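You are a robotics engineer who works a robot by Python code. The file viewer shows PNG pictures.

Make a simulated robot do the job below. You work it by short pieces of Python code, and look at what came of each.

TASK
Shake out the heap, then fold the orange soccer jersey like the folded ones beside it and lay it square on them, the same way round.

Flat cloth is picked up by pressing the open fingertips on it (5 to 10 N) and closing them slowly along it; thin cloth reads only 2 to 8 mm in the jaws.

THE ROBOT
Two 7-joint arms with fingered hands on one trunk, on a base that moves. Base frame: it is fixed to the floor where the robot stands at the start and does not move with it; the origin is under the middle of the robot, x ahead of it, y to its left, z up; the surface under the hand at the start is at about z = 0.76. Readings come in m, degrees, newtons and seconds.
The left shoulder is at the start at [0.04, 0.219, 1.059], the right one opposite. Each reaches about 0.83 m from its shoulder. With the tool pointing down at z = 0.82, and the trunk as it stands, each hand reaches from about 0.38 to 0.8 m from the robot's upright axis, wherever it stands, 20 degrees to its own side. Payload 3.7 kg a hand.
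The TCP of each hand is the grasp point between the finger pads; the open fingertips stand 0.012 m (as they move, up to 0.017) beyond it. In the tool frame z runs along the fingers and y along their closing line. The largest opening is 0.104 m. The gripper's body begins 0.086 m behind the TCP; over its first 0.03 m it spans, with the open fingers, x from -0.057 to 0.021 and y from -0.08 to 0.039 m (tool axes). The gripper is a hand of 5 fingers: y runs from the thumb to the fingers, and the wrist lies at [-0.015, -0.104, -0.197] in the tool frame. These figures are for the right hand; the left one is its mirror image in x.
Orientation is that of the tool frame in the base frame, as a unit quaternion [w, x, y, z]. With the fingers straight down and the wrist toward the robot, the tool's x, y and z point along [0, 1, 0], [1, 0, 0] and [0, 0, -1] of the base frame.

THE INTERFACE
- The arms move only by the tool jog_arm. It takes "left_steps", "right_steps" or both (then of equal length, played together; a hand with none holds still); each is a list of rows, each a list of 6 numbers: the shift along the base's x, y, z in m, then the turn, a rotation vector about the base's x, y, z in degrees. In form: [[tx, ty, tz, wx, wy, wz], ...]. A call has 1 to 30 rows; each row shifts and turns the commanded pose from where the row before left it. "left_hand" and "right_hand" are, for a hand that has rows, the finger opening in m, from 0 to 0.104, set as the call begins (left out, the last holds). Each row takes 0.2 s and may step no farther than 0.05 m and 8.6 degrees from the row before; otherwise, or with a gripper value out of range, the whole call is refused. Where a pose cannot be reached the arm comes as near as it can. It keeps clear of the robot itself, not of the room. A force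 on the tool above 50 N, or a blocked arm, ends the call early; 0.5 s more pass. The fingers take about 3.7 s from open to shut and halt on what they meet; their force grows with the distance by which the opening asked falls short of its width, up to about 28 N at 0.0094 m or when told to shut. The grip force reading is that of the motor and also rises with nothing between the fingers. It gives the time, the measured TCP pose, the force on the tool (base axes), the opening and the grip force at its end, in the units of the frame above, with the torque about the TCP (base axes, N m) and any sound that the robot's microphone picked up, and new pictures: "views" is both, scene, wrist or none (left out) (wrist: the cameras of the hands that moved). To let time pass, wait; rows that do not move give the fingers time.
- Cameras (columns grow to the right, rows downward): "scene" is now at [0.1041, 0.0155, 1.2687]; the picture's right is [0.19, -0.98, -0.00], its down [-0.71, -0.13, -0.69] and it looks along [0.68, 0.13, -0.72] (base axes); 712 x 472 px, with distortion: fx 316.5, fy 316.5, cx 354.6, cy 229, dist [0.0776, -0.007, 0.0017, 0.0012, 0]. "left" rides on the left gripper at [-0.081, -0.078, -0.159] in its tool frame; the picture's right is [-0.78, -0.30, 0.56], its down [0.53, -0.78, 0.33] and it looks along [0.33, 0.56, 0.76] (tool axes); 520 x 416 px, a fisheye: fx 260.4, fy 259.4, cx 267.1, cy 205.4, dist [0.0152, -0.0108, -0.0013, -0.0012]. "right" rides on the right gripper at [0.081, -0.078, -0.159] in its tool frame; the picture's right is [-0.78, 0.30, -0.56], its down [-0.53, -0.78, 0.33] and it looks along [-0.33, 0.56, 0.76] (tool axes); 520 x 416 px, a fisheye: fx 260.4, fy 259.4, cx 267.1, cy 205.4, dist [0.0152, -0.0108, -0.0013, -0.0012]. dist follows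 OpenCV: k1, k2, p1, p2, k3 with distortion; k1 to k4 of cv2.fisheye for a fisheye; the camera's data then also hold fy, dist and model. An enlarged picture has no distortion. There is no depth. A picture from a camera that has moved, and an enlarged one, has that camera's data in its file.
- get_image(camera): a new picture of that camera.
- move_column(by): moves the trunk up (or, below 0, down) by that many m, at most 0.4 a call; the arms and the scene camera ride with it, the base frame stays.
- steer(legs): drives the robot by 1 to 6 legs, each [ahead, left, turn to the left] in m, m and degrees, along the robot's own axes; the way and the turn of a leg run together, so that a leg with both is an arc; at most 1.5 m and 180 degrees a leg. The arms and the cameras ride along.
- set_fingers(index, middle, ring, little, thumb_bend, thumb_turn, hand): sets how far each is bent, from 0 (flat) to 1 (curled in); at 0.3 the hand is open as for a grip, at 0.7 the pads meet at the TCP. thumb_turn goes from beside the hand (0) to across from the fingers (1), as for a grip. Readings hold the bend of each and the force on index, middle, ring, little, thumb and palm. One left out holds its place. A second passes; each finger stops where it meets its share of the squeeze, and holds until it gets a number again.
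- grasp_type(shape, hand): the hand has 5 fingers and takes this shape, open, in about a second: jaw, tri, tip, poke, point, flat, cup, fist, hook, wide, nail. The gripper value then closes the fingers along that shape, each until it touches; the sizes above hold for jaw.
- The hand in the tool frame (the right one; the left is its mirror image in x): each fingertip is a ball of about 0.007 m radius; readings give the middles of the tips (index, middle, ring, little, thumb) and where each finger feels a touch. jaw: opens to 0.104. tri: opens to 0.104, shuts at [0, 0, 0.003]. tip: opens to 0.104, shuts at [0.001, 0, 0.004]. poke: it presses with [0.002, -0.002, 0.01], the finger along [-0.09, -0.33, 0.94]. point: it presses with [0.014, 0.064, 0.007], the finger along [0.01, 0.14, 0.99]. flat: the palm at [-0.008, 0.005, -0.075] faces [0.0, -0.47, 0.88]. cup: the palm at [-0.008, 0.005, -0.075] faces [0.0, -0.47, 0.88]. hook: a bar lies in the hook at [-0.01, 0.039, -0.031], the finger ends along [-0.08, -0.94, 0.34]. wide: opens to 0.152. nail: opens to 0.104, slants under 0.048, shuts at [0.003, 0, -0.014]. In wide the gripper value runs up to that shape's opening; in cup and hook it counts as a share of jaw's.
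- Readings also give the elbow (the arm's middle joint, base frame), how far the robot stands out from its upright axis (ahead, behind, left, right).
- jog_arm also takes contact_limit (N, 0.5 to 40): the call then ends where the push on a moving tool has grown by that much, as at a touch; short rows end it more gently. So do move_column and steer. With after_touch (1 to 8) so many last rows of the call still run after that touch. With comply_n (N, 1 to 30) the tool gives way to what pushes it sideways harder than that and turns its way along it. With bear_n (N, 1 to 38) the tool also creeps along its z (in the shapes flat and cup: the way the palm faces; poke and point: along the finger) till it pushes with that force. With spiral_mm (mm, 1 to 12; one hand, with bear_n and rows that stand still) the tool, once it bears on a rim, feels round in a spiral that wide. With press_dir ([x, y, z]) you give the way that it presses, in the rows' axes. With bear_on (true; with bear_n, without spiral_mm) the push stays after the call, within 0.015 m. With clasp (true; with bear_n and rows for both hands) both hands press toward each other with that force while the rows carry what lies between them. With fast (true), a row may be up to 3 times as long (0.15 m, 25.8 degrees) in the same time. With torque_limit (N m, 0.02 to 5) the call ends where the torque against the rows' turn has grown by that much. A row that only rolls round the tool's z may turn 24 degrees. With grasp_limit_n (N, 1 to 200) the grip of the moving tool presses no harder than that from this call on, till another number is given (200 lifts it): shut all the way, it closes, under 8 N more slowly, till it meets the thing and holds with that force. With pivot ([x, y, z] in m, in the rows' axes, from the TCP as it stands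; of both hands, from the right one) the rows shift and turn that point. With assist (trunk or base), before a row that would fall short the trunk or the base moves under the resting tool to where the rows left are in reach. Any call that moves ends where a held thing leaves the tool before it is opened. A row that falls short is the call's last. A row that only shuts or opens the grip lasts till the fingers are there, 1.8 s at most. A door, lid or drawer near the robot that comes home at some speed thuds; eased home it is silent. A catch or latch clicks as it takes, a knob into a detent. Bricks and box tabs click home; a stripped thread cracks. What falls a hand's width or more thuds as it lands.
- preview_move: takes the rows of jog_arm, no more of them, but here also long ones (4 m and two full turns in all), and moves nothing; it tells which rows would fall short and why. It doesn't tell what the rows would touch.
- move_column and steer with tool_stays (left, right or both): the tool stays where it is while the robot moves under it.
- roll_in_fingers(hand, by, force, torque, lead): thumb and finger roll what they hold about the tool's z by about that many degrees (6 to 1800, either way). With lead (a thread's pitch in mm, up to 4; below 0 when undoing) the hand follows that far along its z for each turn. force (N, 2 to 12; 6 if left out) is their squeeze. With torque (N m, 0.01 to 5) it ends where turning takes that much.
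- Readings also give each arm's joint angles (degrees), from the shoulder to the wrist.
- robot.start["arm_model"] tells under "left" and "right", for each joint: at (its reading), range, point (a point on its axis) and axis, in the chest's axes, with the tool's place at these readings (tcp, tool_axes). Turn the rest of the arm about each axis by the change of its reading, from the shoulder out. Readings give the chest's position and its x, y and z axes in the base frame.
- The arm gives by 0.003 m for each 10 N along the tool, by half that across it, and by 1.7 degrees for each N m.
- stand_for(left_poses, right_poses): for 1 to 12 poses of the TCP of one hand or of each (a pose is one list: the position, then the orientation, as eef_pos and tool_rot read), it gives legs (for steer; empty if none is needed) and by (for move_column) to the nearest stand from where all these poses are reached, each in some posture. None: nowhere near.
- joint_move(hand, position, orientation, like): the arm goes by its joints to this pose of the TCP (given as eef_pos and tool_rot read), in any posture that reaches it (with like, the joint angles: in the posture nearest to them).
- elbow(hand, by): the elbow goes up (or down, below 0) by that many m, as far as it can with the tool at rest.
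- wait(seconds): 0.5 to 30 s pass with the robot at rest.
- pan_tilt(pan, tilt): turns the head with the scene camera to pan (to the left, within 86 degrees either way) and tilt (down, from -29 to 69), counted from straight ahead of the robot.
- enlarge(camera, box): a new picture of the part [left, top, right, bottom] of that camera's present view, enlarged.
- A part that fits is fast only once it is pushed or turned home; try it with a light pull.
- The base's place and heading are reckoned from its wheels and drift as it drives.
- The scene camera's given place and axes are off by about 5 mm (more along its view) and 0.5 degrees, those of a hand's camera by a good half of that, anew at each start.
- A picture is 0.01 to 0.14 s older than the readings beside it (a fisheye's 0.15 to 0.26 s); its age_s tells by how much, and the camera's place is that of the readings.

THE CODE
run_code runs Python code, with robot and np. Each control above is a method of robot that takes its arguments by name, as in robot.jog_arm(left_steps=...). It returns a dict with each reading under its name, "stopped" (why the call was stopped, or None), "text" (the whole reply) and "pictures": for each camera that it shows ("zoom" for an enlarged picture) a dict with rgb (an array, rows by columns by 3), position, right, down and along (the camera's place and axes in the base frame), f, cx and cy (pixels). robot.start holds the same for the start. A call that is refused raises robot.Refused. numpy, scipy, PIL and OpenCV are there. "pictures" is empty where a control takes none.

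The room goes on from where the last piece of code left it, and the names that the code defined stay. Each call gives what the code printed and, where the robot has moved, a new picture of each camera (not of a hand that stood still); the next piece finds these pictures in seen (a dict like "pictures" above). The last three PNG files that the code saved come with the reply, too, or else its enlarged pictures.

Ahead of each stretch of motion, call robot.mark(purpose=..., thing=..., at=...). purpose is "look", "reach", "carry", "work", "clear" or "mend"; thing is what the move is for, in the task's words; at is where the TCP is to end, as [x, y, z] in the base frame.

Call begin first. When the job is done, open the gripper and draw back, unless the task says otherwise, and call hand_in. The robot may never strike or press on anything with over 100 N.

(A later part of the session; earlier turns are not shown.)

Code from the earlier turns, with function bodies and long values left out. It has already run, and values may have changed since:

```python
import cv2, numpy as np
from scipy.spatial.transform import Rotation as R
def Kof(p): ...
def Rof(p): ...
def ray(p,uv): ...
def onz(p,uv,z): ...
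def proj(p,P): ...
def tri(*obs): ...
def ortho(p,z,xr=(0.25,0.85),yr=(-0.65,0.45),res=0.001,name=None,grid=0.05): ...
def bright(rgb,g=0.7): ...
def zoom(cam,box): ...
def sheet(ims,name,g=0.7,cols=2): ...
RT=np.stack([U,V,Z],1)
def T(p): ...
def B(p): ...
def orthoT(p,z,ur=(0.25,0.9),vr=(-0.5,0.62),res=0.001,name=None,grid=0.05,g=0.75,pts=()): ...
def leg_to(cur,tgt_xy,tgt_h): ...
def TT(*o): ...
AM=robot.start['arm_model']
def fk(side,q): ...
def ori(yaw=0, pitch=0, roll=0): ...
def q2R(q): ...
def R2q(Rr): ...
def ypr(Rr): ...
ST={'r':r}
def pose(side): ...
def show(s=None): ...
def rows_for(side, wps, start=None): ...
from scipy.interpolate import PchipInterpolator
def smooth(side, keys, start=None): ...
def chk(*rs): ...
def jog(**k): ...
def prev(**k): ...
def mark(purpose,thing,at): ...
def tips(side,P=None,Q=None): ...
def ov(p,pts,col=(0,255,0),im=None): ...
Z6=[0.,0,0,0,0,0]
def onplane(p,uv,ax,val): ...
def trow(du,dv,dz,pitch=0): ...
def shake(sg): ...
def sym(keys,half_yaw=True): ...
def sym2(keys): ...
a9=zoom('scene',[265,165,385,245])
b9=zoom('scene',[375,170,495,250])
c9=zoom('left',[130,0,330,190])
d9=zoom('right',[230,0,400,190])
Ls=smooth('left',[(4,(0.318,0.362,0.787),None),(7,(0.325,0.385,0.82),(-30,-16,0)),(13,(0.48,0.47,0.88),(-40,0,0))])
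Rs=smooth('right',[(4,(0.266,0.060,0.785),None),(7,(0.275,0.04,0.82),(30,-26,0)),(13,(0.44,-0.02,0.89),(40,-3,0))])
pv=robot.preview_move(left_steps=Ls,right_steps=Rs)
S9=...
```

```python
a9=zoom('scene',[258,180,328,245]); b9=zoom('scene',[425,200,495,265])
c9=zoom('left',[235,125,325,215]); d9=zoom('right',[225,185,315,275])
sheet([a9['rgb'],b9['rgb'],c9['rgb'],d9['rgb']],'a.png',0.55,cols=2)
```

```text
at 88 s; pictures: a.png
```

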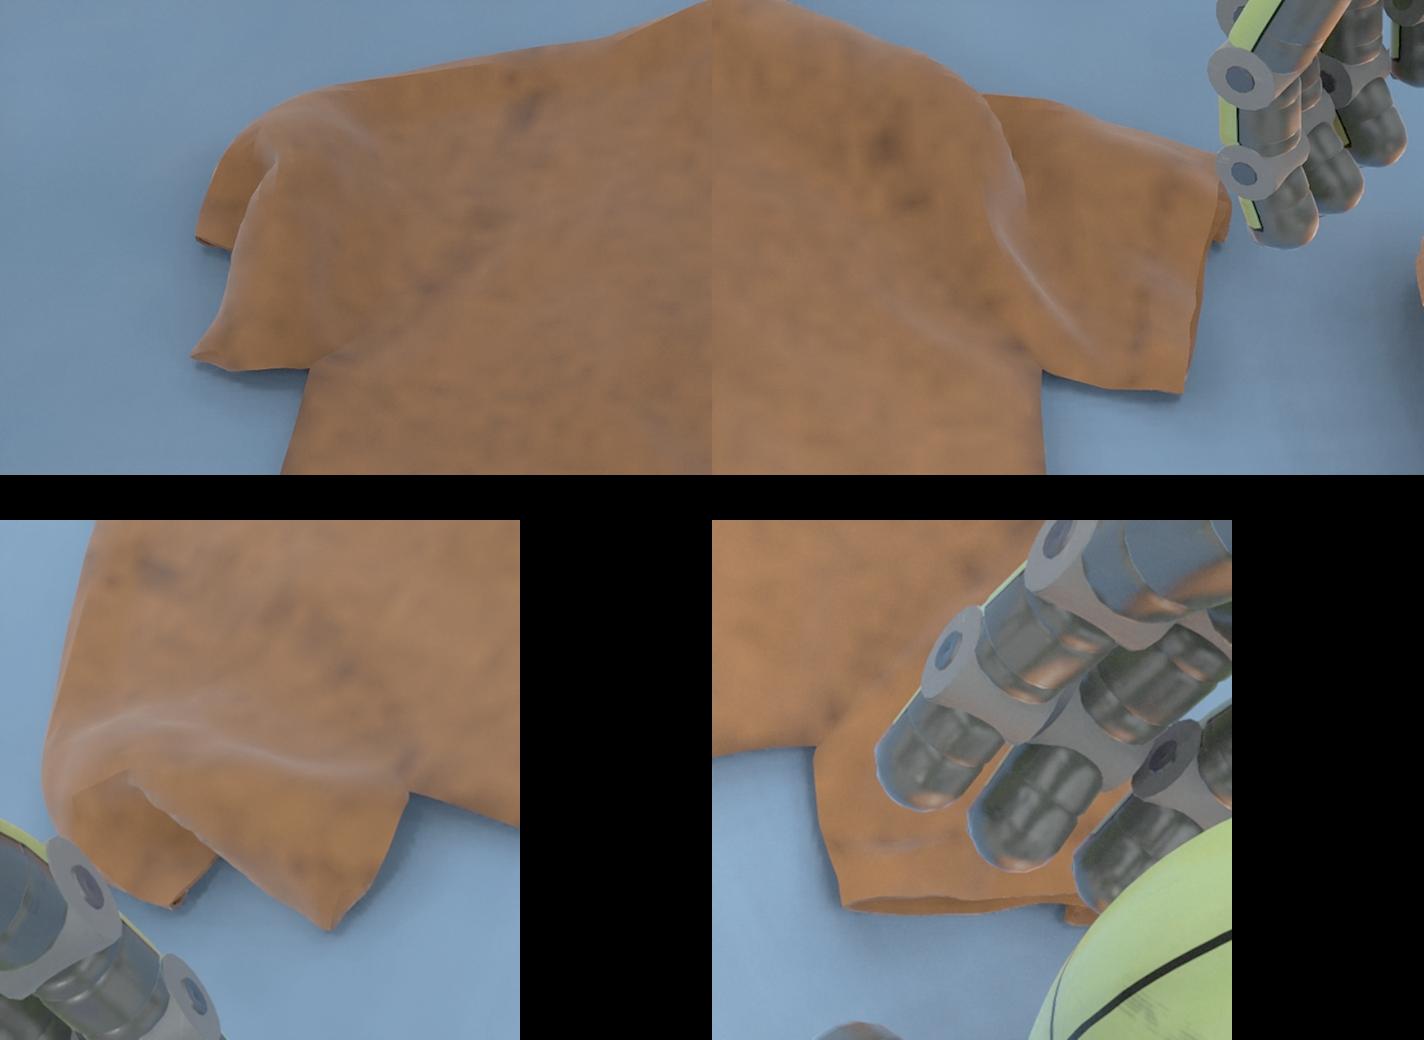

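```python
print('L apex',TT((a9,(197,240)),(c9,(174,388))))
print('L cuff bottom',TT((a9,(192,354)),(c9,(330,411))))
print('L pit',TT((a9,(310,369)),(c9,(410,273))))
print('L pleat start',TT((a9,(275,165)),(c9,(130,252))))
for uv in [(197,240),(222,160),(255,125),(232,249)]: print(onplane(a9,uv,2,0.765))
print('R pit',TT((b9,(331,370)),(d9,(103,227))))
print('R cuff bottom',TT((b9,(471,393)),(d9,(132,387))))
print('R apex',TT((b9,(511,243)),(d9,(354,403))))
for uv in [(505,155),(275,95),(518,200)]: print(onplane(b9,uv,2,0.77))
print('hem corners',TT((S9,(252,367)),(seen['left'],(503,256))),TT((S9,(452,383)),(seen['right'],(69,258))))
```

```text
L apex (array([0.6116, 0.4048, 0.7716]), [0.0039, 0.0039])
L cuff bottom (array([0.5653, 0.3986, 0.7702]), [0.004, 0.004])
L pit (array([0.5581, 0.3624, 0.7722]), [0.0035, 0.0035])
L pleat start (array([0.6249, 0.3792, 0.7916]), [0.003, 0.003])
[0.624  0.4076 0.765 ]
[0.6611 0.4063 0.765 ]
[0.6781 0.3984 0.765 ]
[0.62  0.396 0.765]
R pit (array([0.5101, 0.0122, 0.7655]), [0.0037, 0.0037])
R cuff bottom (array([ 0.4995, -0.0232,  0.769 ]), [0.0037, 0.0037])
R apex (array([ 0.5592, -0.051 ,  0.7636]), [0.0038, 0.0038])
[ 0.5938 -0.0551  0.77  ]
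[0.6194 0.0087 0.77  ]
[ 0.5753 -0.054   0.77  ]
hem corners (array([0.2979, 0.3852, 0.7323]), [0.0022, 0.0022]) (array([0.2881, 0.0525, 0.6922]), [0.0022, 0.0022])
at 88 s; pictures: none, as the robot has not moved
```

```python
def tcp_for(side,tip,o,idx=0,off=None):
    f=np.array(ST['r'][side+'_fingertips'][idx]) if off is None else np.array(off)
    return np.array(tip)-T(ori(*o).apply(f))
oL=(-12,-4,8);oR=(15,-4,-4)
pL=tcp_for('left',(0.632,0.397,0.803),oL);pR=tcp_for('right',(0.578,-0.030,0.803),oR)
Ls=smooth('left',[(9,pL,oL)]);Rs=smooth('right',[(5,(0.53,-0.028,0.865),(25,-4,-2)),(9,pR,oR)]);chk(Ls,Rs)
pv=robot.preview_move(left_steps=Ls,right_steps=Rs); print(pv['text'][:330].split('fingertips')[0])
if pv['text'].startswith('every row'):
    mark('reach','sleeve tips of the orange soccer jersey',pL)
    s=jog(left_steps=Ls,right_steps=Rs)
    c3=zoom('left',[220,160,380,320]); d3=zoom('right',[150,160,310,320])
    gl=tips('left')-[0,0,0.036]; gr=tips('right')-[0,0,0.036]
    sheet([ov(c3,gl),ov(d3,gr)],'a.png',0.6,cols=2)
```

```text
rows 9 max step 0.0179 3.3
rows 9 max step 0.023 3.3
every row is in reach
left 
t 90.2 stopped None base [0.0032 0.2159] 0.1999999999999993 chest z 1.0579
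  left [0.6101 0.4046 0.8097] [-11.8  -3.5   7.9] F [ 0.2 -0.2  0.3] w 0.0283 ff 0.1 [0.1, 0.1, 0.0, 0.0, 0.0, 0.0] q [59.7, 29.9, -49.6, 85.4, 38.7, -82.4, 23.9]
  right [ 0.5579 -0.0409  0.8077] [15.1 -3.5 -3.9] F [-0.2 -0.2 -0.3] w 0.0307 ff 0.1 [0.0, 0.0, 0.0, 0.1, 0.0, 0.1] q [94.3, 54.2, -104.2, 97.8, -112.0, 52.4, -143.5]
at 90 s; pictures: scene, right, left, a.png
```

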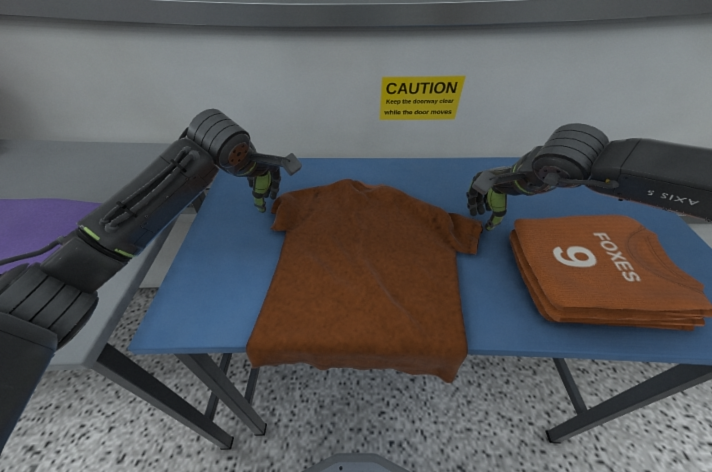

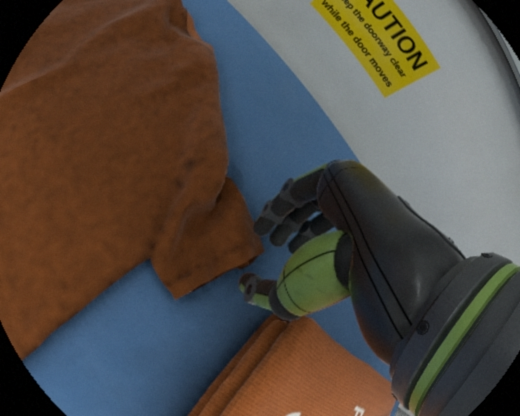

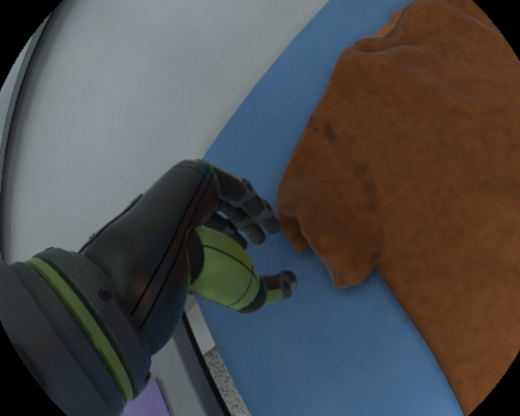

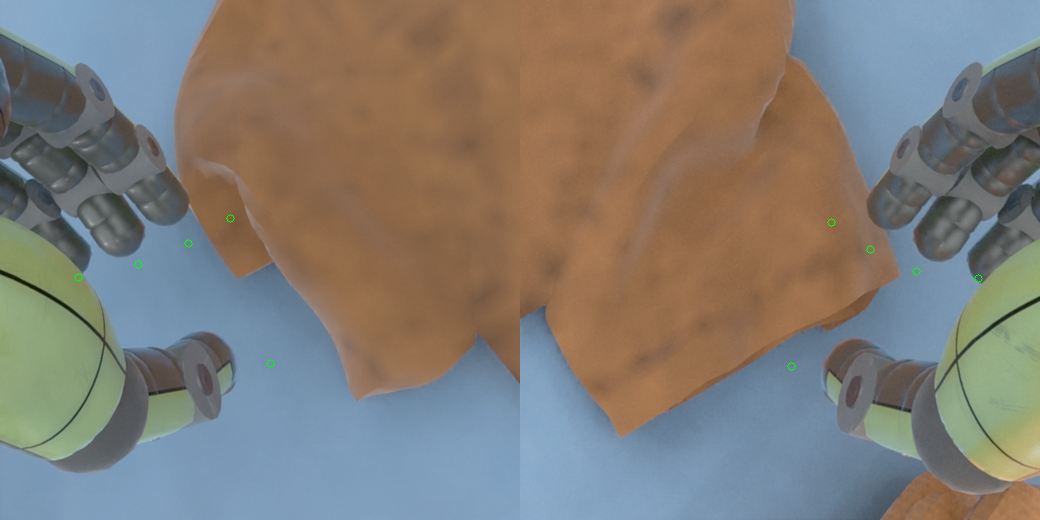

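```python
pL=tcp_for('left',(0.628,0.397,0.770),oL);pR=tcp_for('right',(0.574,-0.030,0.770),oR)
mark('reach','sleeve tips of the orange soccer jersey',pL)
s=jog(left_steps=smooth('left',[(3,pL,oL)]),right_steps=smooth('right',[(3,pR,oR)]))
s=jog(left_steps=[Z6]*2,right_steps=[Z6]*2,bear_n=4)
zl=tips('left')[0,2];zr_=tips('right')[0,2];print(zl,zr_)
oL2=(-25,-4,8);oR2=(15,-4,-4)
Ls=smooth('left',[(5,tcp_for('left',(0.638,0.435,zl),(-20,-4,8)),(-20,-4,8)),(9,tcp_for('left',(0.662,0.458,zl),oL2),oL2)])
Rs=smooth('right',[(5,tcp_for('right',(0.595,-0.036,zr_),oR),oR),(9,tcp_for('right',(0.625,-0.028,zr_),oR2),oR2)])
mark('work','spread the orange soccer jersey',tcp_for('left',(0.662,0.458,zl),oL2))
s=jog(left_steps=Ls,right_steps=Rs,bear_n=4)
S9=robot.get_image(camera='scene')['pictures']['scene']
orthoT(S9,0.765,ur=(0.22,0.85),vr=(-0.15,0.6),name='o1.png');
```

```text
t 91.5 stopped None base [0.0032 0.2159] 0.1999999999999993 chest z 1.058
  left [0.6083 0.4052 0.7767] [-12.3  -3.7   8. ] F [0.7 0.2 3.2] w 0.0283 ff 0.1 [0.0, 0.0, 0.0, 0.0, 0.0, 0.1] q [56.3, 30.0, -50.3, 84.5, 37.1, -78.5, 23.7]
  right [ 0.5555 -0.0415  0.775 ] [14.7 -4.1 -4.1] F [ 0.2 -0.2  0.7] w 0.0307 ff 0.0 [0.0, 0.0, 0.1, 0.0, 0.0, 0.0] q [90.7, 53.4, -105.1, 96.8, -115.6, 49.9, -141.0]
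t 92.5 stopped None base [0.0032 0.2159] 0.1999999999999993 chest z 1.058
  left [0.6084 0.4056 0.7764] [-12.3  -3.7   8. ] F [ 0.2 -0.3  3.5] w 0.029 ff 0.1 [0.1, 0.0, 0.0, 0.1, 0.0, 0.0] q [56.3, 30.1, -50.3, 84.4, 37.1, -78.4, 23.6]
  right [ 0.5557 -0.0413  0.7745] [14.6 -3.9 -4. ] F [ 0.4 -0.7  3.7] w 0.0293 ff 0.0 [0.1, 0.0, 0.0, 0.0, 0.0, 0.0] q [90.5, 53.4, -105.1, 96.8, -115.9, 49.6, -140.8]
0.7705088509487588 0.7686813081011287
t 94.8 stopped None base [0.0032 0.2159] 0.1999999999999993 chest z 1.0579
  left [0.6425 0.4715 0.7773] [-24.9  -4.2   7.9] F [-0.4 -0.1  0.7] w 0.0293 ff 0.1 [0.0, 0.0, 0.1, 0.1, 0.1, 0.0] q [59.4, 33.4, -47.2, 70.4, 51.2, -69.4, -3.7]
  right [ 0.6063 -0.0385  0.774 ] [14.6 -3.9 -4. ] F [-1.  -0.5  5.1] w 0.0312 ff 0.1 [0.0, 0.0, 0.1, 0.0, 0.1, 0.0] q [89.3, 45.9, -103.6, 82.8, -109.3, 47.7, -149.2]
at 95 s; pictures: scene, right, left, o1.png
```

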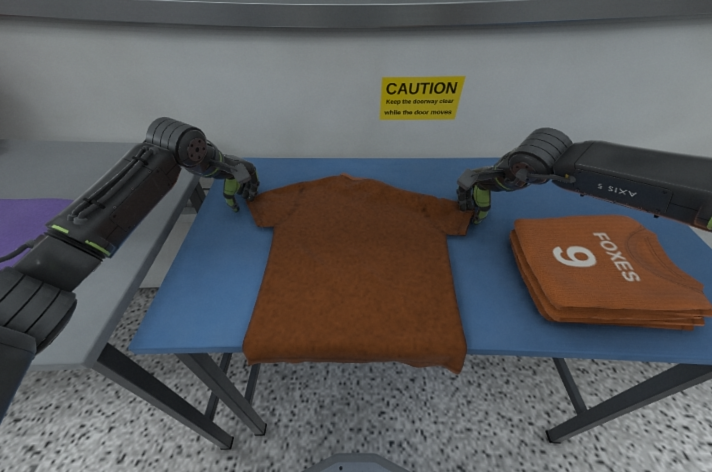

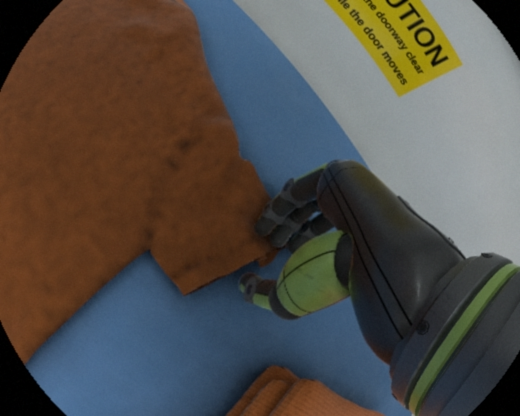

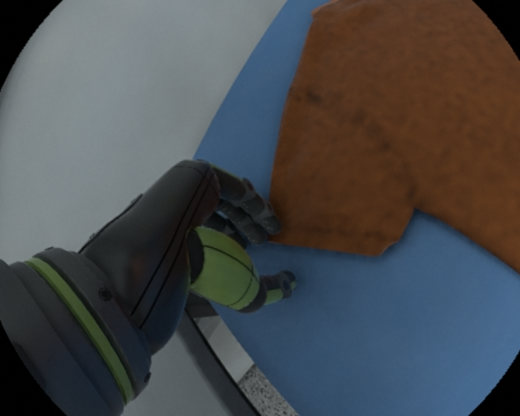

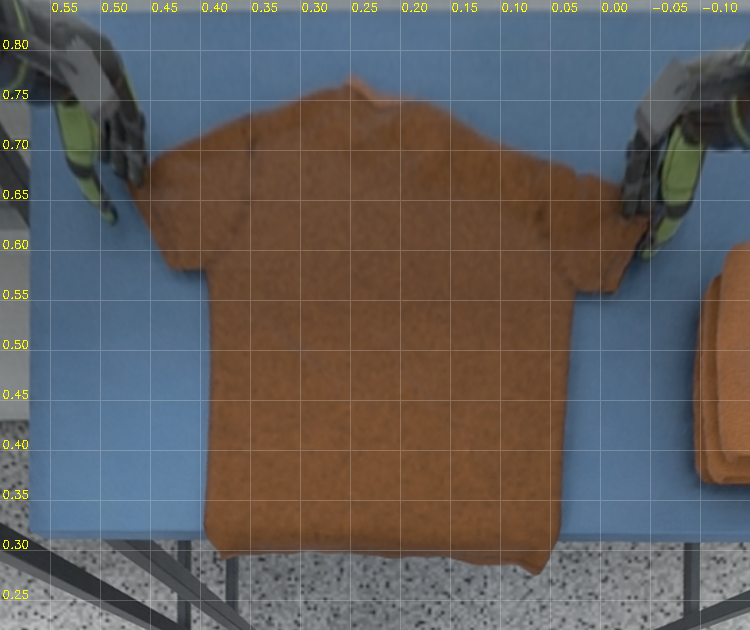

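```python
s=jog(left_steps=[Z6]*2,right_steps=[Z6]*2,bear_n=5)
zl=tips('left')[0,2];zr_=tips('right')[0,2];print(zl,zr_)
oL3=(-22,-2,8);oR3=(15,-2,-4)
Ls=smooth('left',[(9,tcp_for('left',(0.706,0.462,zl),oL3),oL3)])
Rs=smooth('right',[(9,tcp_for('right',(0.694,-0.024,zr_),oR3),oR3)])
pv=robot.preview_move(left_steps=Ls,right_steps=Rs); print(pv['text'][:330].split('fingertips')[0])
if pv['text'].startswith('every row'):
    mark('work','spread the orange soccer jersey',tcp_for('left',(0.706,0.462,zl),oL3))
    s=jog(left_steps=Ls,right_steps=Rs,bear_n=5)
    S9=robot.get_image(camera='scene')['pictures']['scene']
    orthoT(S9,0.765,ur=(0.25,0.88),vr=(-0.15,0.6),name='o1.png');
```

```text
t 96.7 stopped None base [0.0032 0.2159] 0.1999999999999993 chest z 1.0578
  left [0.6432 0.4718 0.7771] [-24.8  -4.1   8. ] F [ 0.1 -0.9  3.4] w 0.0288 ff 0.1 [0.1, 0.0, 0.0, 0.1, 0.0, 0.0] q [59.3, 33.3, -47.2, 70.3, 51.1, -69.1, -3.7]
  right [ 0.6064 -0.0387  0.7745] [14.6 -3.7 -4.1] F [-0.5 -0.2  5.6] w 0.0293 ff 0.1 [0.0, 0.0, 0.0, 0.0, 0.0, 0.1] q [89.3, 46.0, -103.5, 82.8, -109.4, 47.6, -149.1]
0.7706869813876988 0.7685419257984126
every row is in reach
left 
t 99.0 stopped None base [0.0032 0.2159] 0.1999999999999993 chest z 1.0578
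  left [0.688  0.4751 0.7767] [-22.   -2.4   8.1] F [-0.6 -1.3  4.1] w 0.0293 ff 0.0 [0.1, 0.0, 0.0, 0.0, 0.0, 0.0] q [64.1, 26.8, -47.1, 55.2, 49.8, -63.9, -8.0]
  right [ 0.6739 -0.0353  0.774 ] [15.6 -2.3 -3.8] F [-1. -1.  6.] w 0.03 ff 0.1 [0.0, 0.0, 0.1, 0.0, 0.0, 0.1] q [86.2, 35.1, -99.7, 60.6, -99.1, 44.8, -165.3]
at 99 s; pictures: scene, right, left, o1.png
```

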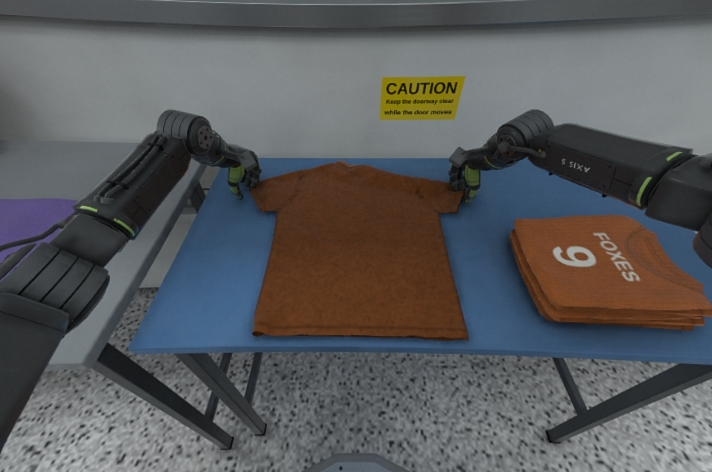

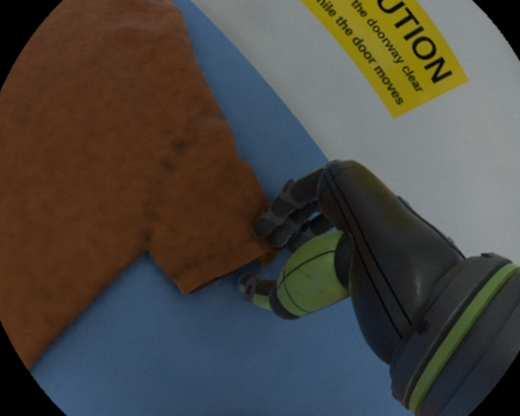

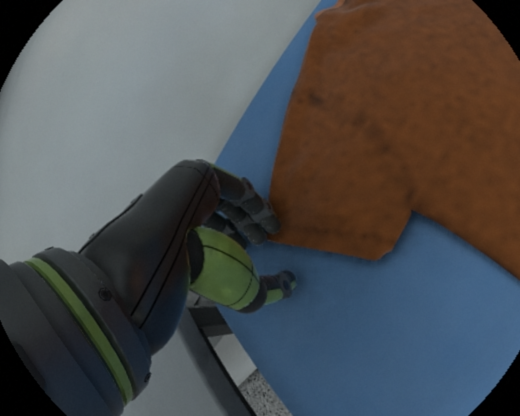

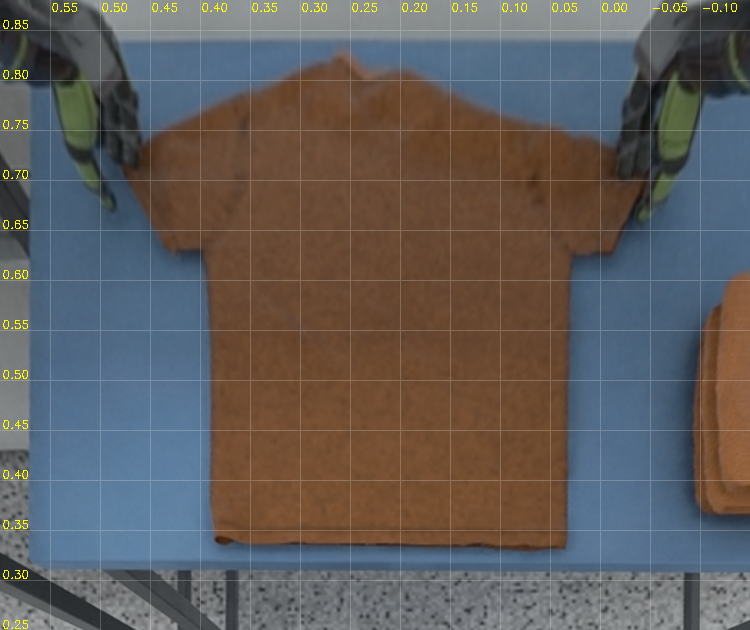

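```python
a9=zoom('scene',[285,150,375,205]); b9=zoom('scene',[360,150,470,220])
c9=zoom('left',[260,0,400,130]); d9=zoom('right',[130,0,300,270])
sheet([a9['rgb'],b9['rgb'],c9['rgb'],d9['rgb']],'a.png',0.55,cols=2)
e9=zoom('scene',[240,300,300,350]); f9=zoom('scene',[425,305,485,350])
sheet([e9['rgb'],f9['rgb']],'b.png',0.55,cols=2)
```

```text
at 99 s; pictures: a.png, b.png
```

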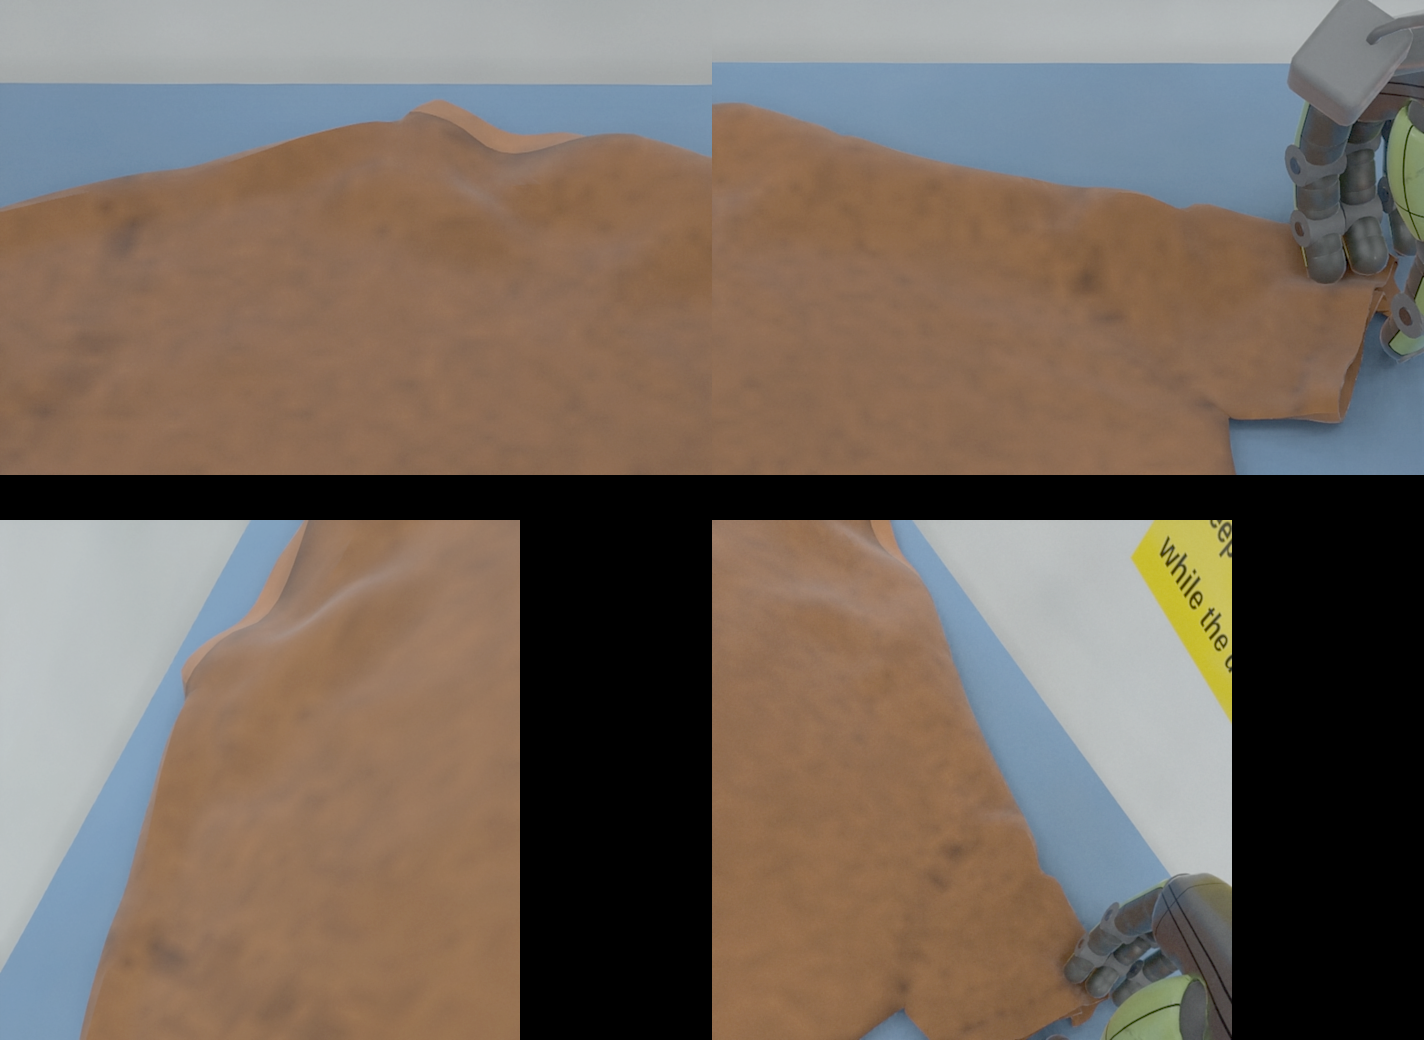

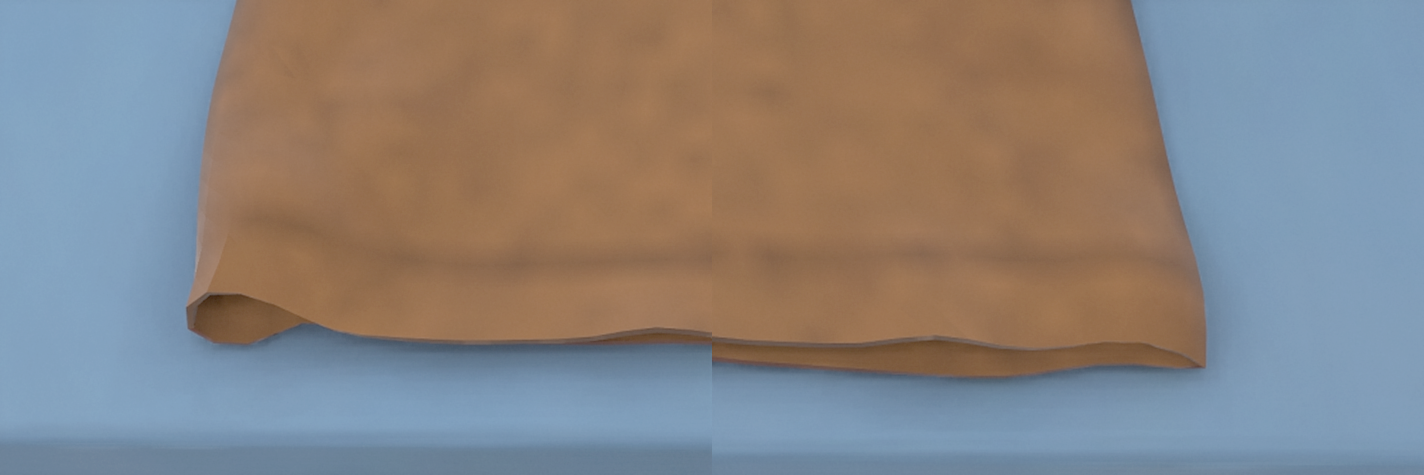

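```python
def long_rows(side,keys,start=None):
    return rows_for(side,[(p,ori(*o),n) for p,o,n in keys],start)
def pv2(Lk,Rk):
    pv=robot.preview_move(left_steps=long_rows('left',Lk),right_steps=long_rows('right',Rk)); print(pv['text'].split('left fingertips')[0]); return pv
Lk=[((0.66,0.46,0.84),(-25,0,0),1),((0.45,0.25,0.88),(-60,0,0),3),((0.352,0.04,0.80),(-90,2,0),3),((0.352,0.04,0.772),(-90,2,0),1),((0.352,0.04,0.772),(-90,2,0),3),((0.352,0.10,0.83),(-90,2,0),2),((0.352,0.16,0.785),(-90,2,0),2)]
Rk=[((0.67,-0.03,0.80),(25,0,0),1),((0.665,-0.02,0.80),(60,0,0),3),((0.664,-0.019,0.80),(75,1,0),3),((0.664,-0.019,0.772),(75,1,0),1),((0.61,0.14,0.94),(75,0,0),3),((0.66,0.11,0.88),(75,0,0),2),((0.664,0.22,0.785),(85,0,-12),2)]
pv=pv2(Lk,Rk)
```

```text
right hand would fall short: row 1, 2, 3, 4, 5, 6, 7, 8, 9, 10, 11, 12, 13, 14, 15 (row 1: joint 7 at its end (1 is at the shoulder); short by 0.013 m and 6.0 degrees; another posture of the arm reaches the last pose; with assist the robot looks for a place from which the rows are in reach)
at 99 s; pictures: scene
```

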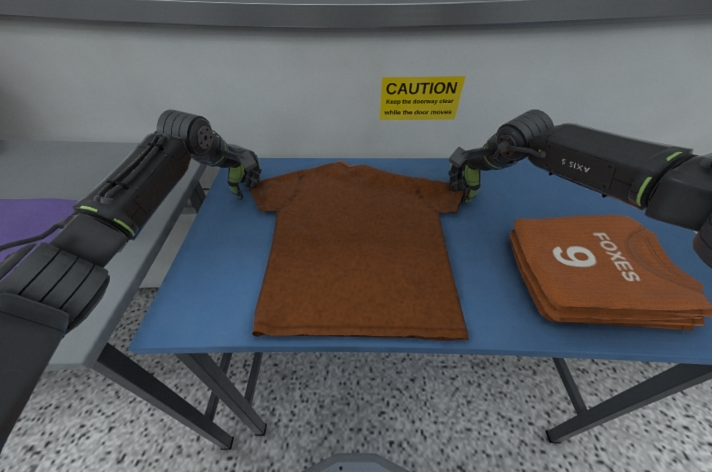

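```python
from scipy.optimize import least_squares
def chest(s=None):
    s=s or ST['r']; return np.array(s['chest position']),np.array(s['chest axes'])
c_,A_=chest()
for sd in ('left','right'):
    p_,R_,_=fk(sd,ST['r'][sd+'_joint angles']); print(T(c_+A_.T@p_),T(c_+A_@p_),pose(sd)[0])
def fkT(side,q,ch=None):
    c,A=ch or chest(); p,Rm,pts=fk(side,q)
    return T(c+A@p),RT.T@A@Rm,[T(c+A@x) for x in pts]
def ik(side,P,o,q0,ch=None,w=0.00005):
    rg=np.array(AM[side]['range']); Rt=RT.T@ori(*o).as_matrix(); q0=np.clip(q0,rg[:,0]+1,rg[:,1]-1)
    def f(q):
        p,Rm,_=fkT(side,q,ch); return np.r_[p-P,0.2*R.from_matrix(Rm@Rt.T).as_rotvec(),w*(q-q0)]
    r_=least_squares(f,q0,bounds=(rg[:,0],rg[:,1])); return r_.x,np.linalg.norm(r_.fun[:6])
qa,e=ik('right',(0.60,-0.04,0.96),(10,15,0),np.array(ST['r']['right_joint angles'])); print(qa.round(),e)
qb,e=ik('right',(0.62,-0.03,0.93),(60,5,0),np.array([80,35,-70,70,80,-65,-30.])); print(qb.round(),e)
for t in np.linspace(0,1,11):
    p,Rm,pts=fkT('right',qa+(qb-qa)*t); print(round(t,1),p,'cam',p+Rm@[0.081,-0.078,-0.159],'wrist',pts[5],'elb',pts[3])
```

```text
[0.6864 0.4756 0.7788] [0.3846 0.8401 0.7804] [0.688  0.4751 0.7767]
[ 0.6725 -0.035   0.7765] [0.6868 0.4283 0.7785] [ 0.6739 -0.0353  0.774 ]
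[  98.  122.  -81.  123. -111.   61. -147.] 0.00010386980716610715
[ 92. 108. -80.  90. 117. -69. -42.] 7.878955048558273e-05
0.0 [ 0.6001 -0.04    0.96  ] cam [0.4713 0.0195 1.0934] wrist [ 0.4532 -0.0812  1.1235] elb [ 0.2242 -0.2456  1.0415]
0.1 [0.5919 0.0425 0.9925] cam [0.4819 0.0146 1.1507] wrist [ 0.4664 -0.0875  1.1242] elb [ 0.2316 -0.2443  1.044 ]
0.2 [0.5932 0.0887 1.0634] cam [ 0.5075 -0.0223  1.1985] wrist [ 0.4794 -0.0938  1.1246] elb [ 0.2389 -0.2428  1.0464]
0.3 [0.6152 0.0856 1.1445] cam [ 0.5432 -0.0806  1.2162] wrist [ 0.4921 -0.1     1.1247] elb [ 0.2462 -0.2412  1.0486]
0.4 [0.6573 0.0374 1.2022] cam [ 0.5774 -0.14    1.1946] wrist [ 0.5045 -0.1062  1.1245] elb [ 0.2535 -0.2393  1.0507]
0.5 [ 0.7072 -0.0351  1.2118] cam [ 0.5975 -0.1798  1.1414] wrist [ 0.5166 -0.1124  1.124 ] elb [ 0.2608 -0.2372  1.0526]
0.6 [ 0.747  -0.1027  1.1682] cam [ 0.5964 -0.1872  1.0781] wrist [ 0.5285 -0.1185  1.1232] elb [ 0.268  -0.235   1.0544]
0.7 [ 0.7604 -0.1396  1.0876] cam [ 0.576  -0.1639  1.0298] wrist [ 0.54   -0.1246  1.1222] elb [ 0.2752 -0.2325  1.056 ]
0.8 [ 0.74   -0.1333  1.001 ] cam [ 0.5459 -0.124   1.0145] wrist [ 0.5512 -0.1306  1.1209] elb [ 0.2823 -0.2299  1.0575]
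0.9 [ 0.689  -0.0897  0.9413] cam [ 0.5186 -0.0869  1.0355] wrist [ 0.562  -0.1365  1.1193] elb [ 0.2894 -0.2271  1.0588]
1.0 [ 0.62 -0.03  0.93] cam [ 0.5041 -0.0687  1.0816] wrist [ 0.5725 -0.1424  1.1174] elb [ 0.2965 -0.2241  1.06  ]
at 99 s; pictures: none, as the robot has not moved
```

```python
def fkT(side,q,ch=None):
    c,A=ch or chest(); A=A.T; p,Rm,pts=fk(side,q)
    return T(c+A@p),RT.T@A@Rm,[T(c+A@x) for x in pts]
qa,e=ik('right',(0.60,-0.03,0.90),(10,15,0),np.array(ST['r']['right_joint angles'])); print(qa.round(),e)
qb,e=ik('right',(0.62,-0.02,0.90),(65,5,0),np.array([80,35,-70,70,80,-65,-30.])); print(qb.round(),e)
for t in np.linspace(0,1,11):
    p,Rm,pts=fkT('right',qa+(qb-qa)*t); print(round(t,1),p,'cam',p+Rm@[0.081,-0.078,-0.159],'wrist',pts[5],'elb',pts[3])
q=qb
for P,o in [((0.664,-0.019,0.772),(75,1,0)),((0.664,-0.019,0.772),(75,1,-8)),((0.61,0.14,0.94),(75,0,0)),((0.664,0.22,0.785),(85,0,-12)),((0.664,0.22,0.785),(85,0,12)),((0.664,0.22,0.785),(85,0,20))]:
    q,e=ik('right',P,o,q); print(P,o,q.round(),round(e,4),fkT('right',q)[2][5])
```

```text
[  91.   58.  -90.  102. -125.   50. -133.] 0.0001174010834010046
[ 79.  38. -58.  56. 101. -78. -51.] 6.086414792424446e-05
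0.0 [ 0.6  -0.03  0.9 ] cam [0.4713 0.0295 1.0335] wrist [ 0.4532 -0.0713  1.0635] elb [ 0.2285 -0.2601  1.0612]
0.1 [0.5991 0.0485 0.9377] cam [0.4908 0.0264 1.0981] wrist [ 0.47   -0.0749  1.0723] elb [ 0.2374 -0.2534  1.0583]
0.2 [0.6125 0.0933 1.0155] cam [ 0.5209 -0.0096  1.1531] wrist [ 0.4859 -0.0793  1.0803] elb [ 0.246  -0.2465  1.0551]
0.3 [0.6439 0.0869 1.1039] cam [ 0.5545 -0.0693  1.1784] wrist [ 0.5009 -0.0843  1.0875] elb [ 0.2542 -0.2393  1.0515]
0.4 [0.6877 0.0311 1.1677] cam [ 0.5821 -0.1325  1.1645] wrist [ 0.515  -0.09    1.0933] elb [ 0.2621 -0.2318  1.0476]
0.5 [ 0.7313 -0.0518  1.1801] cam [ 0.5956 -0.1768  1.1177] wrist [ 0.5283 -0.0965  1.0976] elb [ 0.2696 -0.2241  1.0434]
0.6 [ 0.7602 -0.128   1.1352] cam [ 0.5916 -0.1874  1.0581] wrist [ 0.5407 -0.1036  1.1002] elb [ 0.2767 -0.2162  1.0389]
0.7 [ 0.7634 -0.1661  1.0509] cam [ 0.5729 -0.1646  1.0105] wrist [ 0.5524 -0.1113  1.1006] elb [ 0.2834 -0.2081  1.0341]
0.8 [ 0.7369 -0.1515  0.9617] cam [ 0.5469 -0.123   0.9934] wrist [ 0.5632 -0.1194  1.0987] elb [ 0.2897 -0.1998  1.029 ]
0.9 [ 0.6855 -0.0933  0.9041] cam [ 0.5228 -0.0847  1.0108] wrist [ 0.5732 -0.1277  1.0944] elb [ 0.2955 -0.1914  1.0237]
1.0 [ 0.62 -0.02  0.9 ] cam [ 0.5078 -0.0687  1.0516] wrist [ 0.5823 -0.1362  1.0874] elb [ 0.3009 -0.1827  1.0182]
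(0.664, -0.019, 0.772) (75, 1, 0) [ 79.  15. -60.   8. 100. -78. -89.] 0.0109 [ 0.6347 -0.1233  0.9689]
(0.664, -0.019, 0.772) (75, 1, -8) [ 74.  24. -60.  29.  98. -72. -82.] 0.0001 [ 0.6241 -0.12    0.9675]
(0.61, 0.14, 0.94) (75, 0, 0) [ 87.  19. -63.  54.  97. -81. -42.] 0.0001 [0.5976 0.0352 1.1372]
(0.664, 0.22, 0.785) (85, 0, -12) [ 77.  -0. -66.  26.  93. -63. -73.] 0.0002 [0.6284 0.1183 0.981 ]
(0.664, 0.22, 0.785) (85, 0, 12) [ 81.  -6. -63.   8.  99. -74. -73.] 0.0479 [0.6398 0.1005 0.9813]
(0.664, 0.22, 0.785) (85, 0, 20) [ 81.  -6. -62.   8. 101. -77. -69.] 0.0653 [0.6406 0.0932 0.9785]
at 99 s; pictures: none, as the robot has not moved
```

```python
Ls=smooth('left',[(3,(0.68,0.475,0.82),(-24,-2,6)),(14,(0.42,0.20,0.87),(-70,0,0))])
Rs=smooth('right',[(3,(0.668,-0.035,0.815),(14,0,-3)),(14,(0.60,-0.03,0.90),(10,15,0))])
chk(Ls,Rs)
pv=robot.preview_move(left_steps=Ls,right_steps=Rs); print(pv['text'][:330].split('left fingertips')[0])
if pv['text'].startswith('every row'):
    mark('reach','right cuff and hem corner of the orange soccer jersey',(0.42,0.20,0.87))
    s=jog(left_steps=Ls,right_steps=Rs)
    S10=robot.get_image(camera='scene')['pictures']['scene']
    oC=(75,1,-14)
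    qb,e=ik('right',(0.64,-0.02,0.87),oC,qb); print(qb.round(),e)
    mark('reach','right cuff of the orange soccer jersey',(0.64,-0.02,0.87))
    s=robot.joint_move(hand='right',position=[float(x) for x in B((0.64,-0.02,0.87))],orientation=R2q(ori(*oC)),like=[float(x) for x in qb]); ST['r']=s; show(s)
    orthoT(S10,0.765,ur=(0.25,0.88),vr=(-0.15,0.6),name='o1.png');
```

```text
rows 14 max step 0.0582 6.7
rows 14 max step 0.015 1.8
every row is in reach

Traceback (most recent call last):
  File "code47", line 8, in <module>
    s=jog(left_steps=Ls,right_steps=Rs)
  File "code10", line 61, in jog
    s=robot.jog_arm(**k); ST['r']=s; show(s); return s
Refused: row 12 steps farther than a row can; nothing moved
at 99 s; pictures: scene
```

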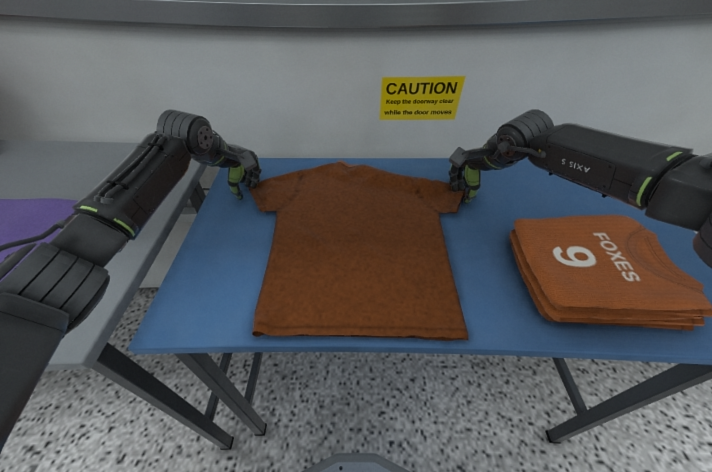

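```python
from scipy.interpolate import CubicHermiteSpline
def smooth(side,keys,start=None,ends=0.3):
    p,Rr=start or pose(side)
    ts=[0]+[k[0] for k in keys]; X=[np.r_[p,ypr(Rr)]]
    for k in keys: X.append(np.r_[X[-1][:3] if k[1] is None else k[1],X[-1][3:] if k[2] is None else k[2]])
    X=np.array(X); D=PchipInterpolator(ts,X).derivative()(ts)
    D[0]=ends*2*(X[1]-X[0])/(ts[1]-ts[0]); D[-1]=ends*2*(X[-1]-X[-2])/(ts[-1]-ts[-2])
    Y=CubicHermiteSpline(ts,X,D)(np.arange(ts[-1]+1)); rows=[]
    for i in range(1,len(Y)):
        w=(ori(*Y[i,3:])*ori(*Y[i-1,3:]).inv()).as_rotvec(degrees=True)
        rows.append([float(x) for x in np.r_[B(Y[i,:3]-Y[i-1,:3]),w]])
    return rows
def ok(Ls=None,Rs=None):
    k={}
    if Ls: k['left_steps']=Ls
    if Rs: k['right_steps']=Rs
    chk(*k.values())
    pv=robot.preview_move(**k); t=pv['text']
    good=t.startswith('every row')
    if not good: print(t.split('fingertips at')[0])
    return good
Ls=smooth('left',[(3,(0.68,0.475,0.82),(-24,-2,6)),(15,(0.42,0.20,0.87),(-70,0,0))])
Rs=smooth('right',[(3,(0.668,-0.035,0.815),(14,0,-3)),(15,(0.60,-0.03,0.90),(10,15,0))])
if ok(Ls,Rs):
    mark('reach','right cuff and hem corner of the orange soccer jersey',(0.42,0.20,0.87))
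    s=jog(left_steps=Ls,right_steps=Rs)
    S10=robot.get_image(camera='scene')['pictures']['scene']
    oC=(75,1,-14)
    qb,e=ik('right',(0.64,-0.02,0.87),oC,qb); print(qb.round(),e)
    mark('reach','right cuff of the orange soccer jersey',(0.64,-0.02,0.87))
    s=robot.joint_move(hand='right',position=[float(x) for x in B((0.64,-0.02,0.87))],orientation=R2q(ori(*oC)),like=[float(x) for x in qb]); ST['r']=s; show(s)
    orthoT(S10,0.765,ur=(0.25,0.88),vr=(-0.15,0.6),name='o1.png');
```

```text
rows 15 max step 0.0424 5.0
rows 15 max step 0.0158 1.5
t 103.1 stopped None base [0.0032 0.2159] 0.1999999999999993 chest z 1.0587
  left [0.4197 0.1989 0.8677] [-69.7  -0.1   0. ] F [ 0.1  0.1 -0.2] w 0.0278 ff 0.0 [0.0, 0.0, 0.0, 0.0, 0.0, 0.0] q [58.9, 21.5, -51.0, 111.3, 66.5, -85.7, 2.9]
  right [ 0.5994 -0.0308  0.8959] [ 9.7 14.4  0.1] F [ 0.3 -0.4 -0.3] w 0.0302 ff 0.2 [0.1, 0.0, 0.1, 0.1, 0.0, 0.1] q [95.4, 57.8, -96.6, 102.3, -124.6, 47.8, -130.0]
[ 76.  37. -60.  60.  95. -72. -64.] 1.1572292394239714e-05
t 108.6 stopped None base [0.0032 0.2159] 0.1999999999999993 chest z 1.0589
  left [0.4198 0.1991 0.8677] [-69.7  -0.1   0. ] F [ 0.1 -0.1 -0.2] w 0.0278 ff 0.0 [0.0, 0.0, 0.0, 0.0, 0.0, 0.1] q [58.8, 21.5, -51.0, 111.4, 66.4, -85.7, 3.0]
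  right [ 0.6394 -0.0201  0.8695] [ 75.    1.  -13.9] F [ 0.2 -0.3 -0.1] w 0.0302 ff 0.2 [0.1, 0.0, 0.0, 0.0, 0.1, 0.0] q [75.0, 37.5, -57.3, 60.9, 93.5, -72.9, -63.1]
at 109 s; pictures: scene, right, left, o1.png
```

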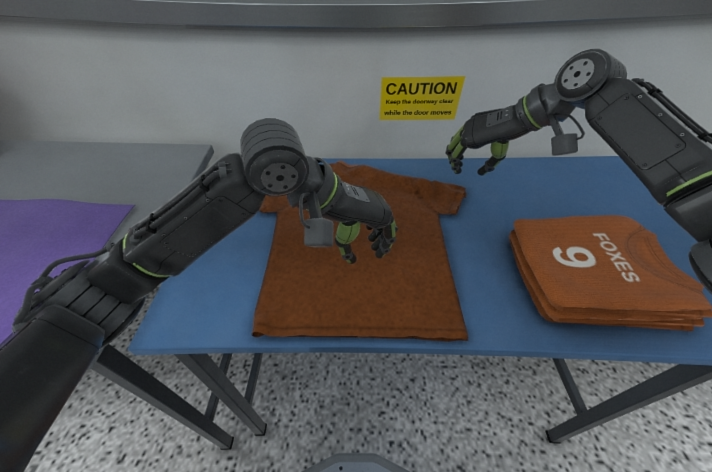

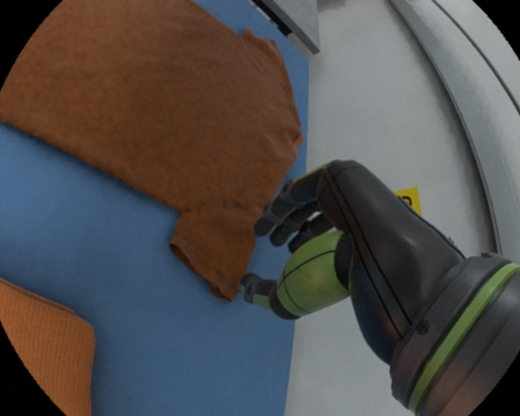

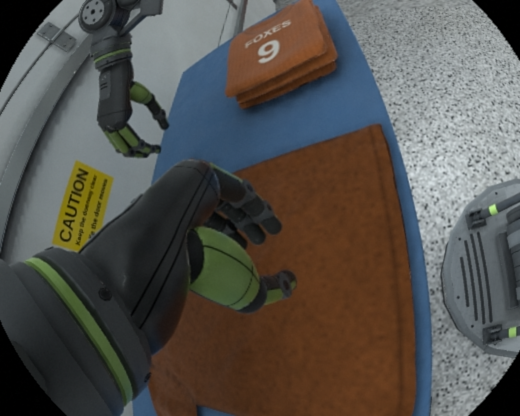

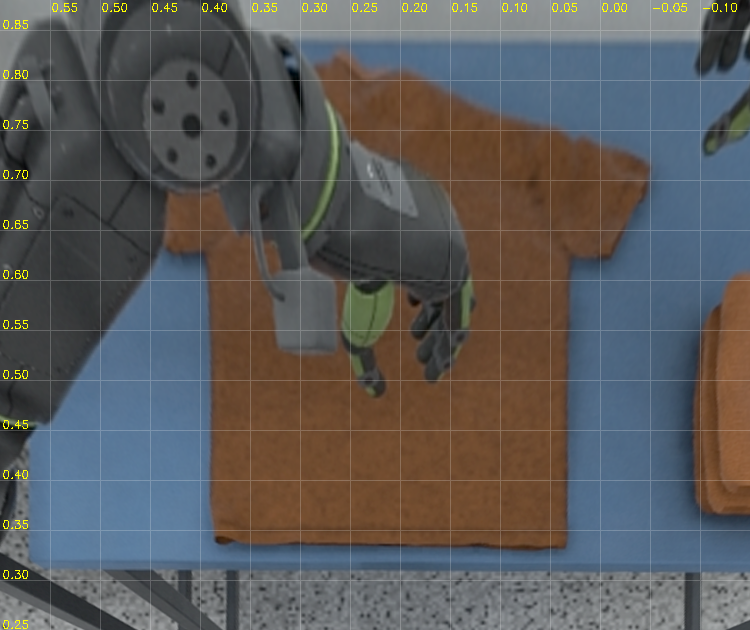

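```python
d10=zoom('right',[150,90,330,320]); 
orthoT(d10,0.765,ur=(0.55,0.86),vr=(-0.1,0.3),res=0.0005,name='o1.png');
c10=zoom('left',[300,90,440,230])
orthoT(c10,0.764,ur=(0.28,0.48),vr=(-0.03,0.2),res=0.0005,name='o2.png');
```

```text
at 109 s; pictures: o1.png, o2.png
```

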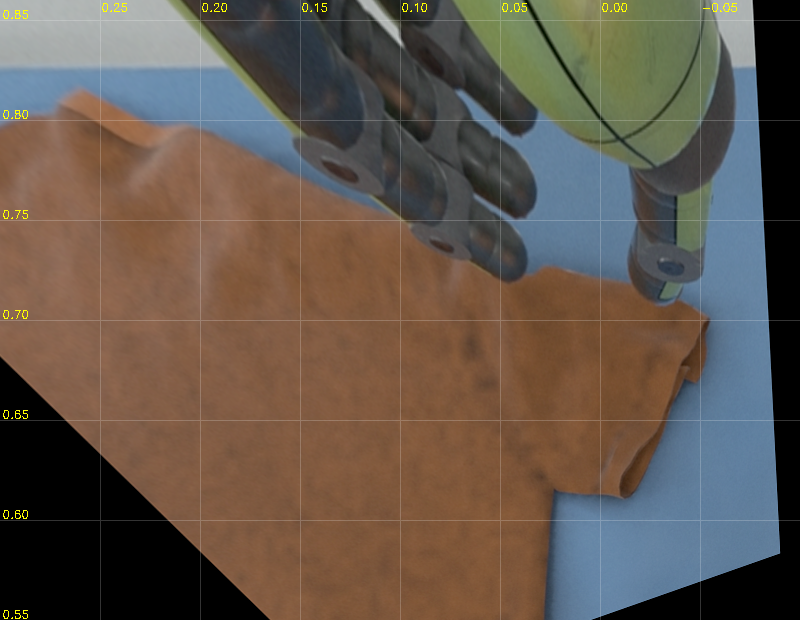

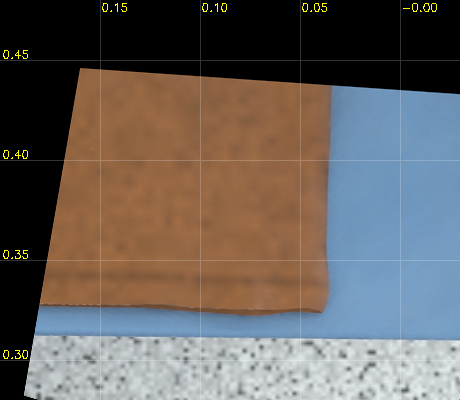

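```python
oC=(74,3,-15); oH=(-88,2,0)
Ls=smooth('left',[(7,(0.347,0.052,0.805),(-87,2,0)),(10,(0.344,0.044,0.775),oH)])
Rs=smooth('right',[(7,(0.656,-0.027,0.80),oC),(10,(0.657,-0.027,0.776),oC)])
if ok(Ls,Rs):
    mark('reach','right cuff and hem corner of the orange soccer jersey',(0.657,-0.027,0.774))
    s=jog(left_steps=Ls,right_steps=Rs)
    c3=zoom('left',[220,180,360,320]); d3=zoom('right',[170,180,310,320])
    sheet([c3['rgb'],d3['rgb']],'a.png',0.6,cols=2)
```

```text
rows 10 max step 0.0319 3.2
rows 10 max step 0.0117 0.5
t 111.7 stopped None base [0.0032 0.2159] 0.1999999999999993 chest z 1.0589
  left [0.3435 0.0442 0.7754] [-88.3   2.    0.3] F [0.1 0.4 2.8] w 0.0281 ff 0.0 [0.0, 0.0, 0.0, 0.0, 0.1, 0.0] q [52.1, 1.9, -67.5, 99.3, 56.6, -73.3, -6.2]
  right [ 0.6574 -0.0268  0.7764] [ 74.    2.8 -15.2] F [ 0.3 -0.2  0.6] w 0.0302 ff 0.0 [0.1, 0.0, 0.1, 0.0, 0.0, 0.0] q [66.2, 33.7, -55.1, 51.8, 93.2, -64.2, -74.1]
at 112 s; pictures: scene, right, left, a.png
```

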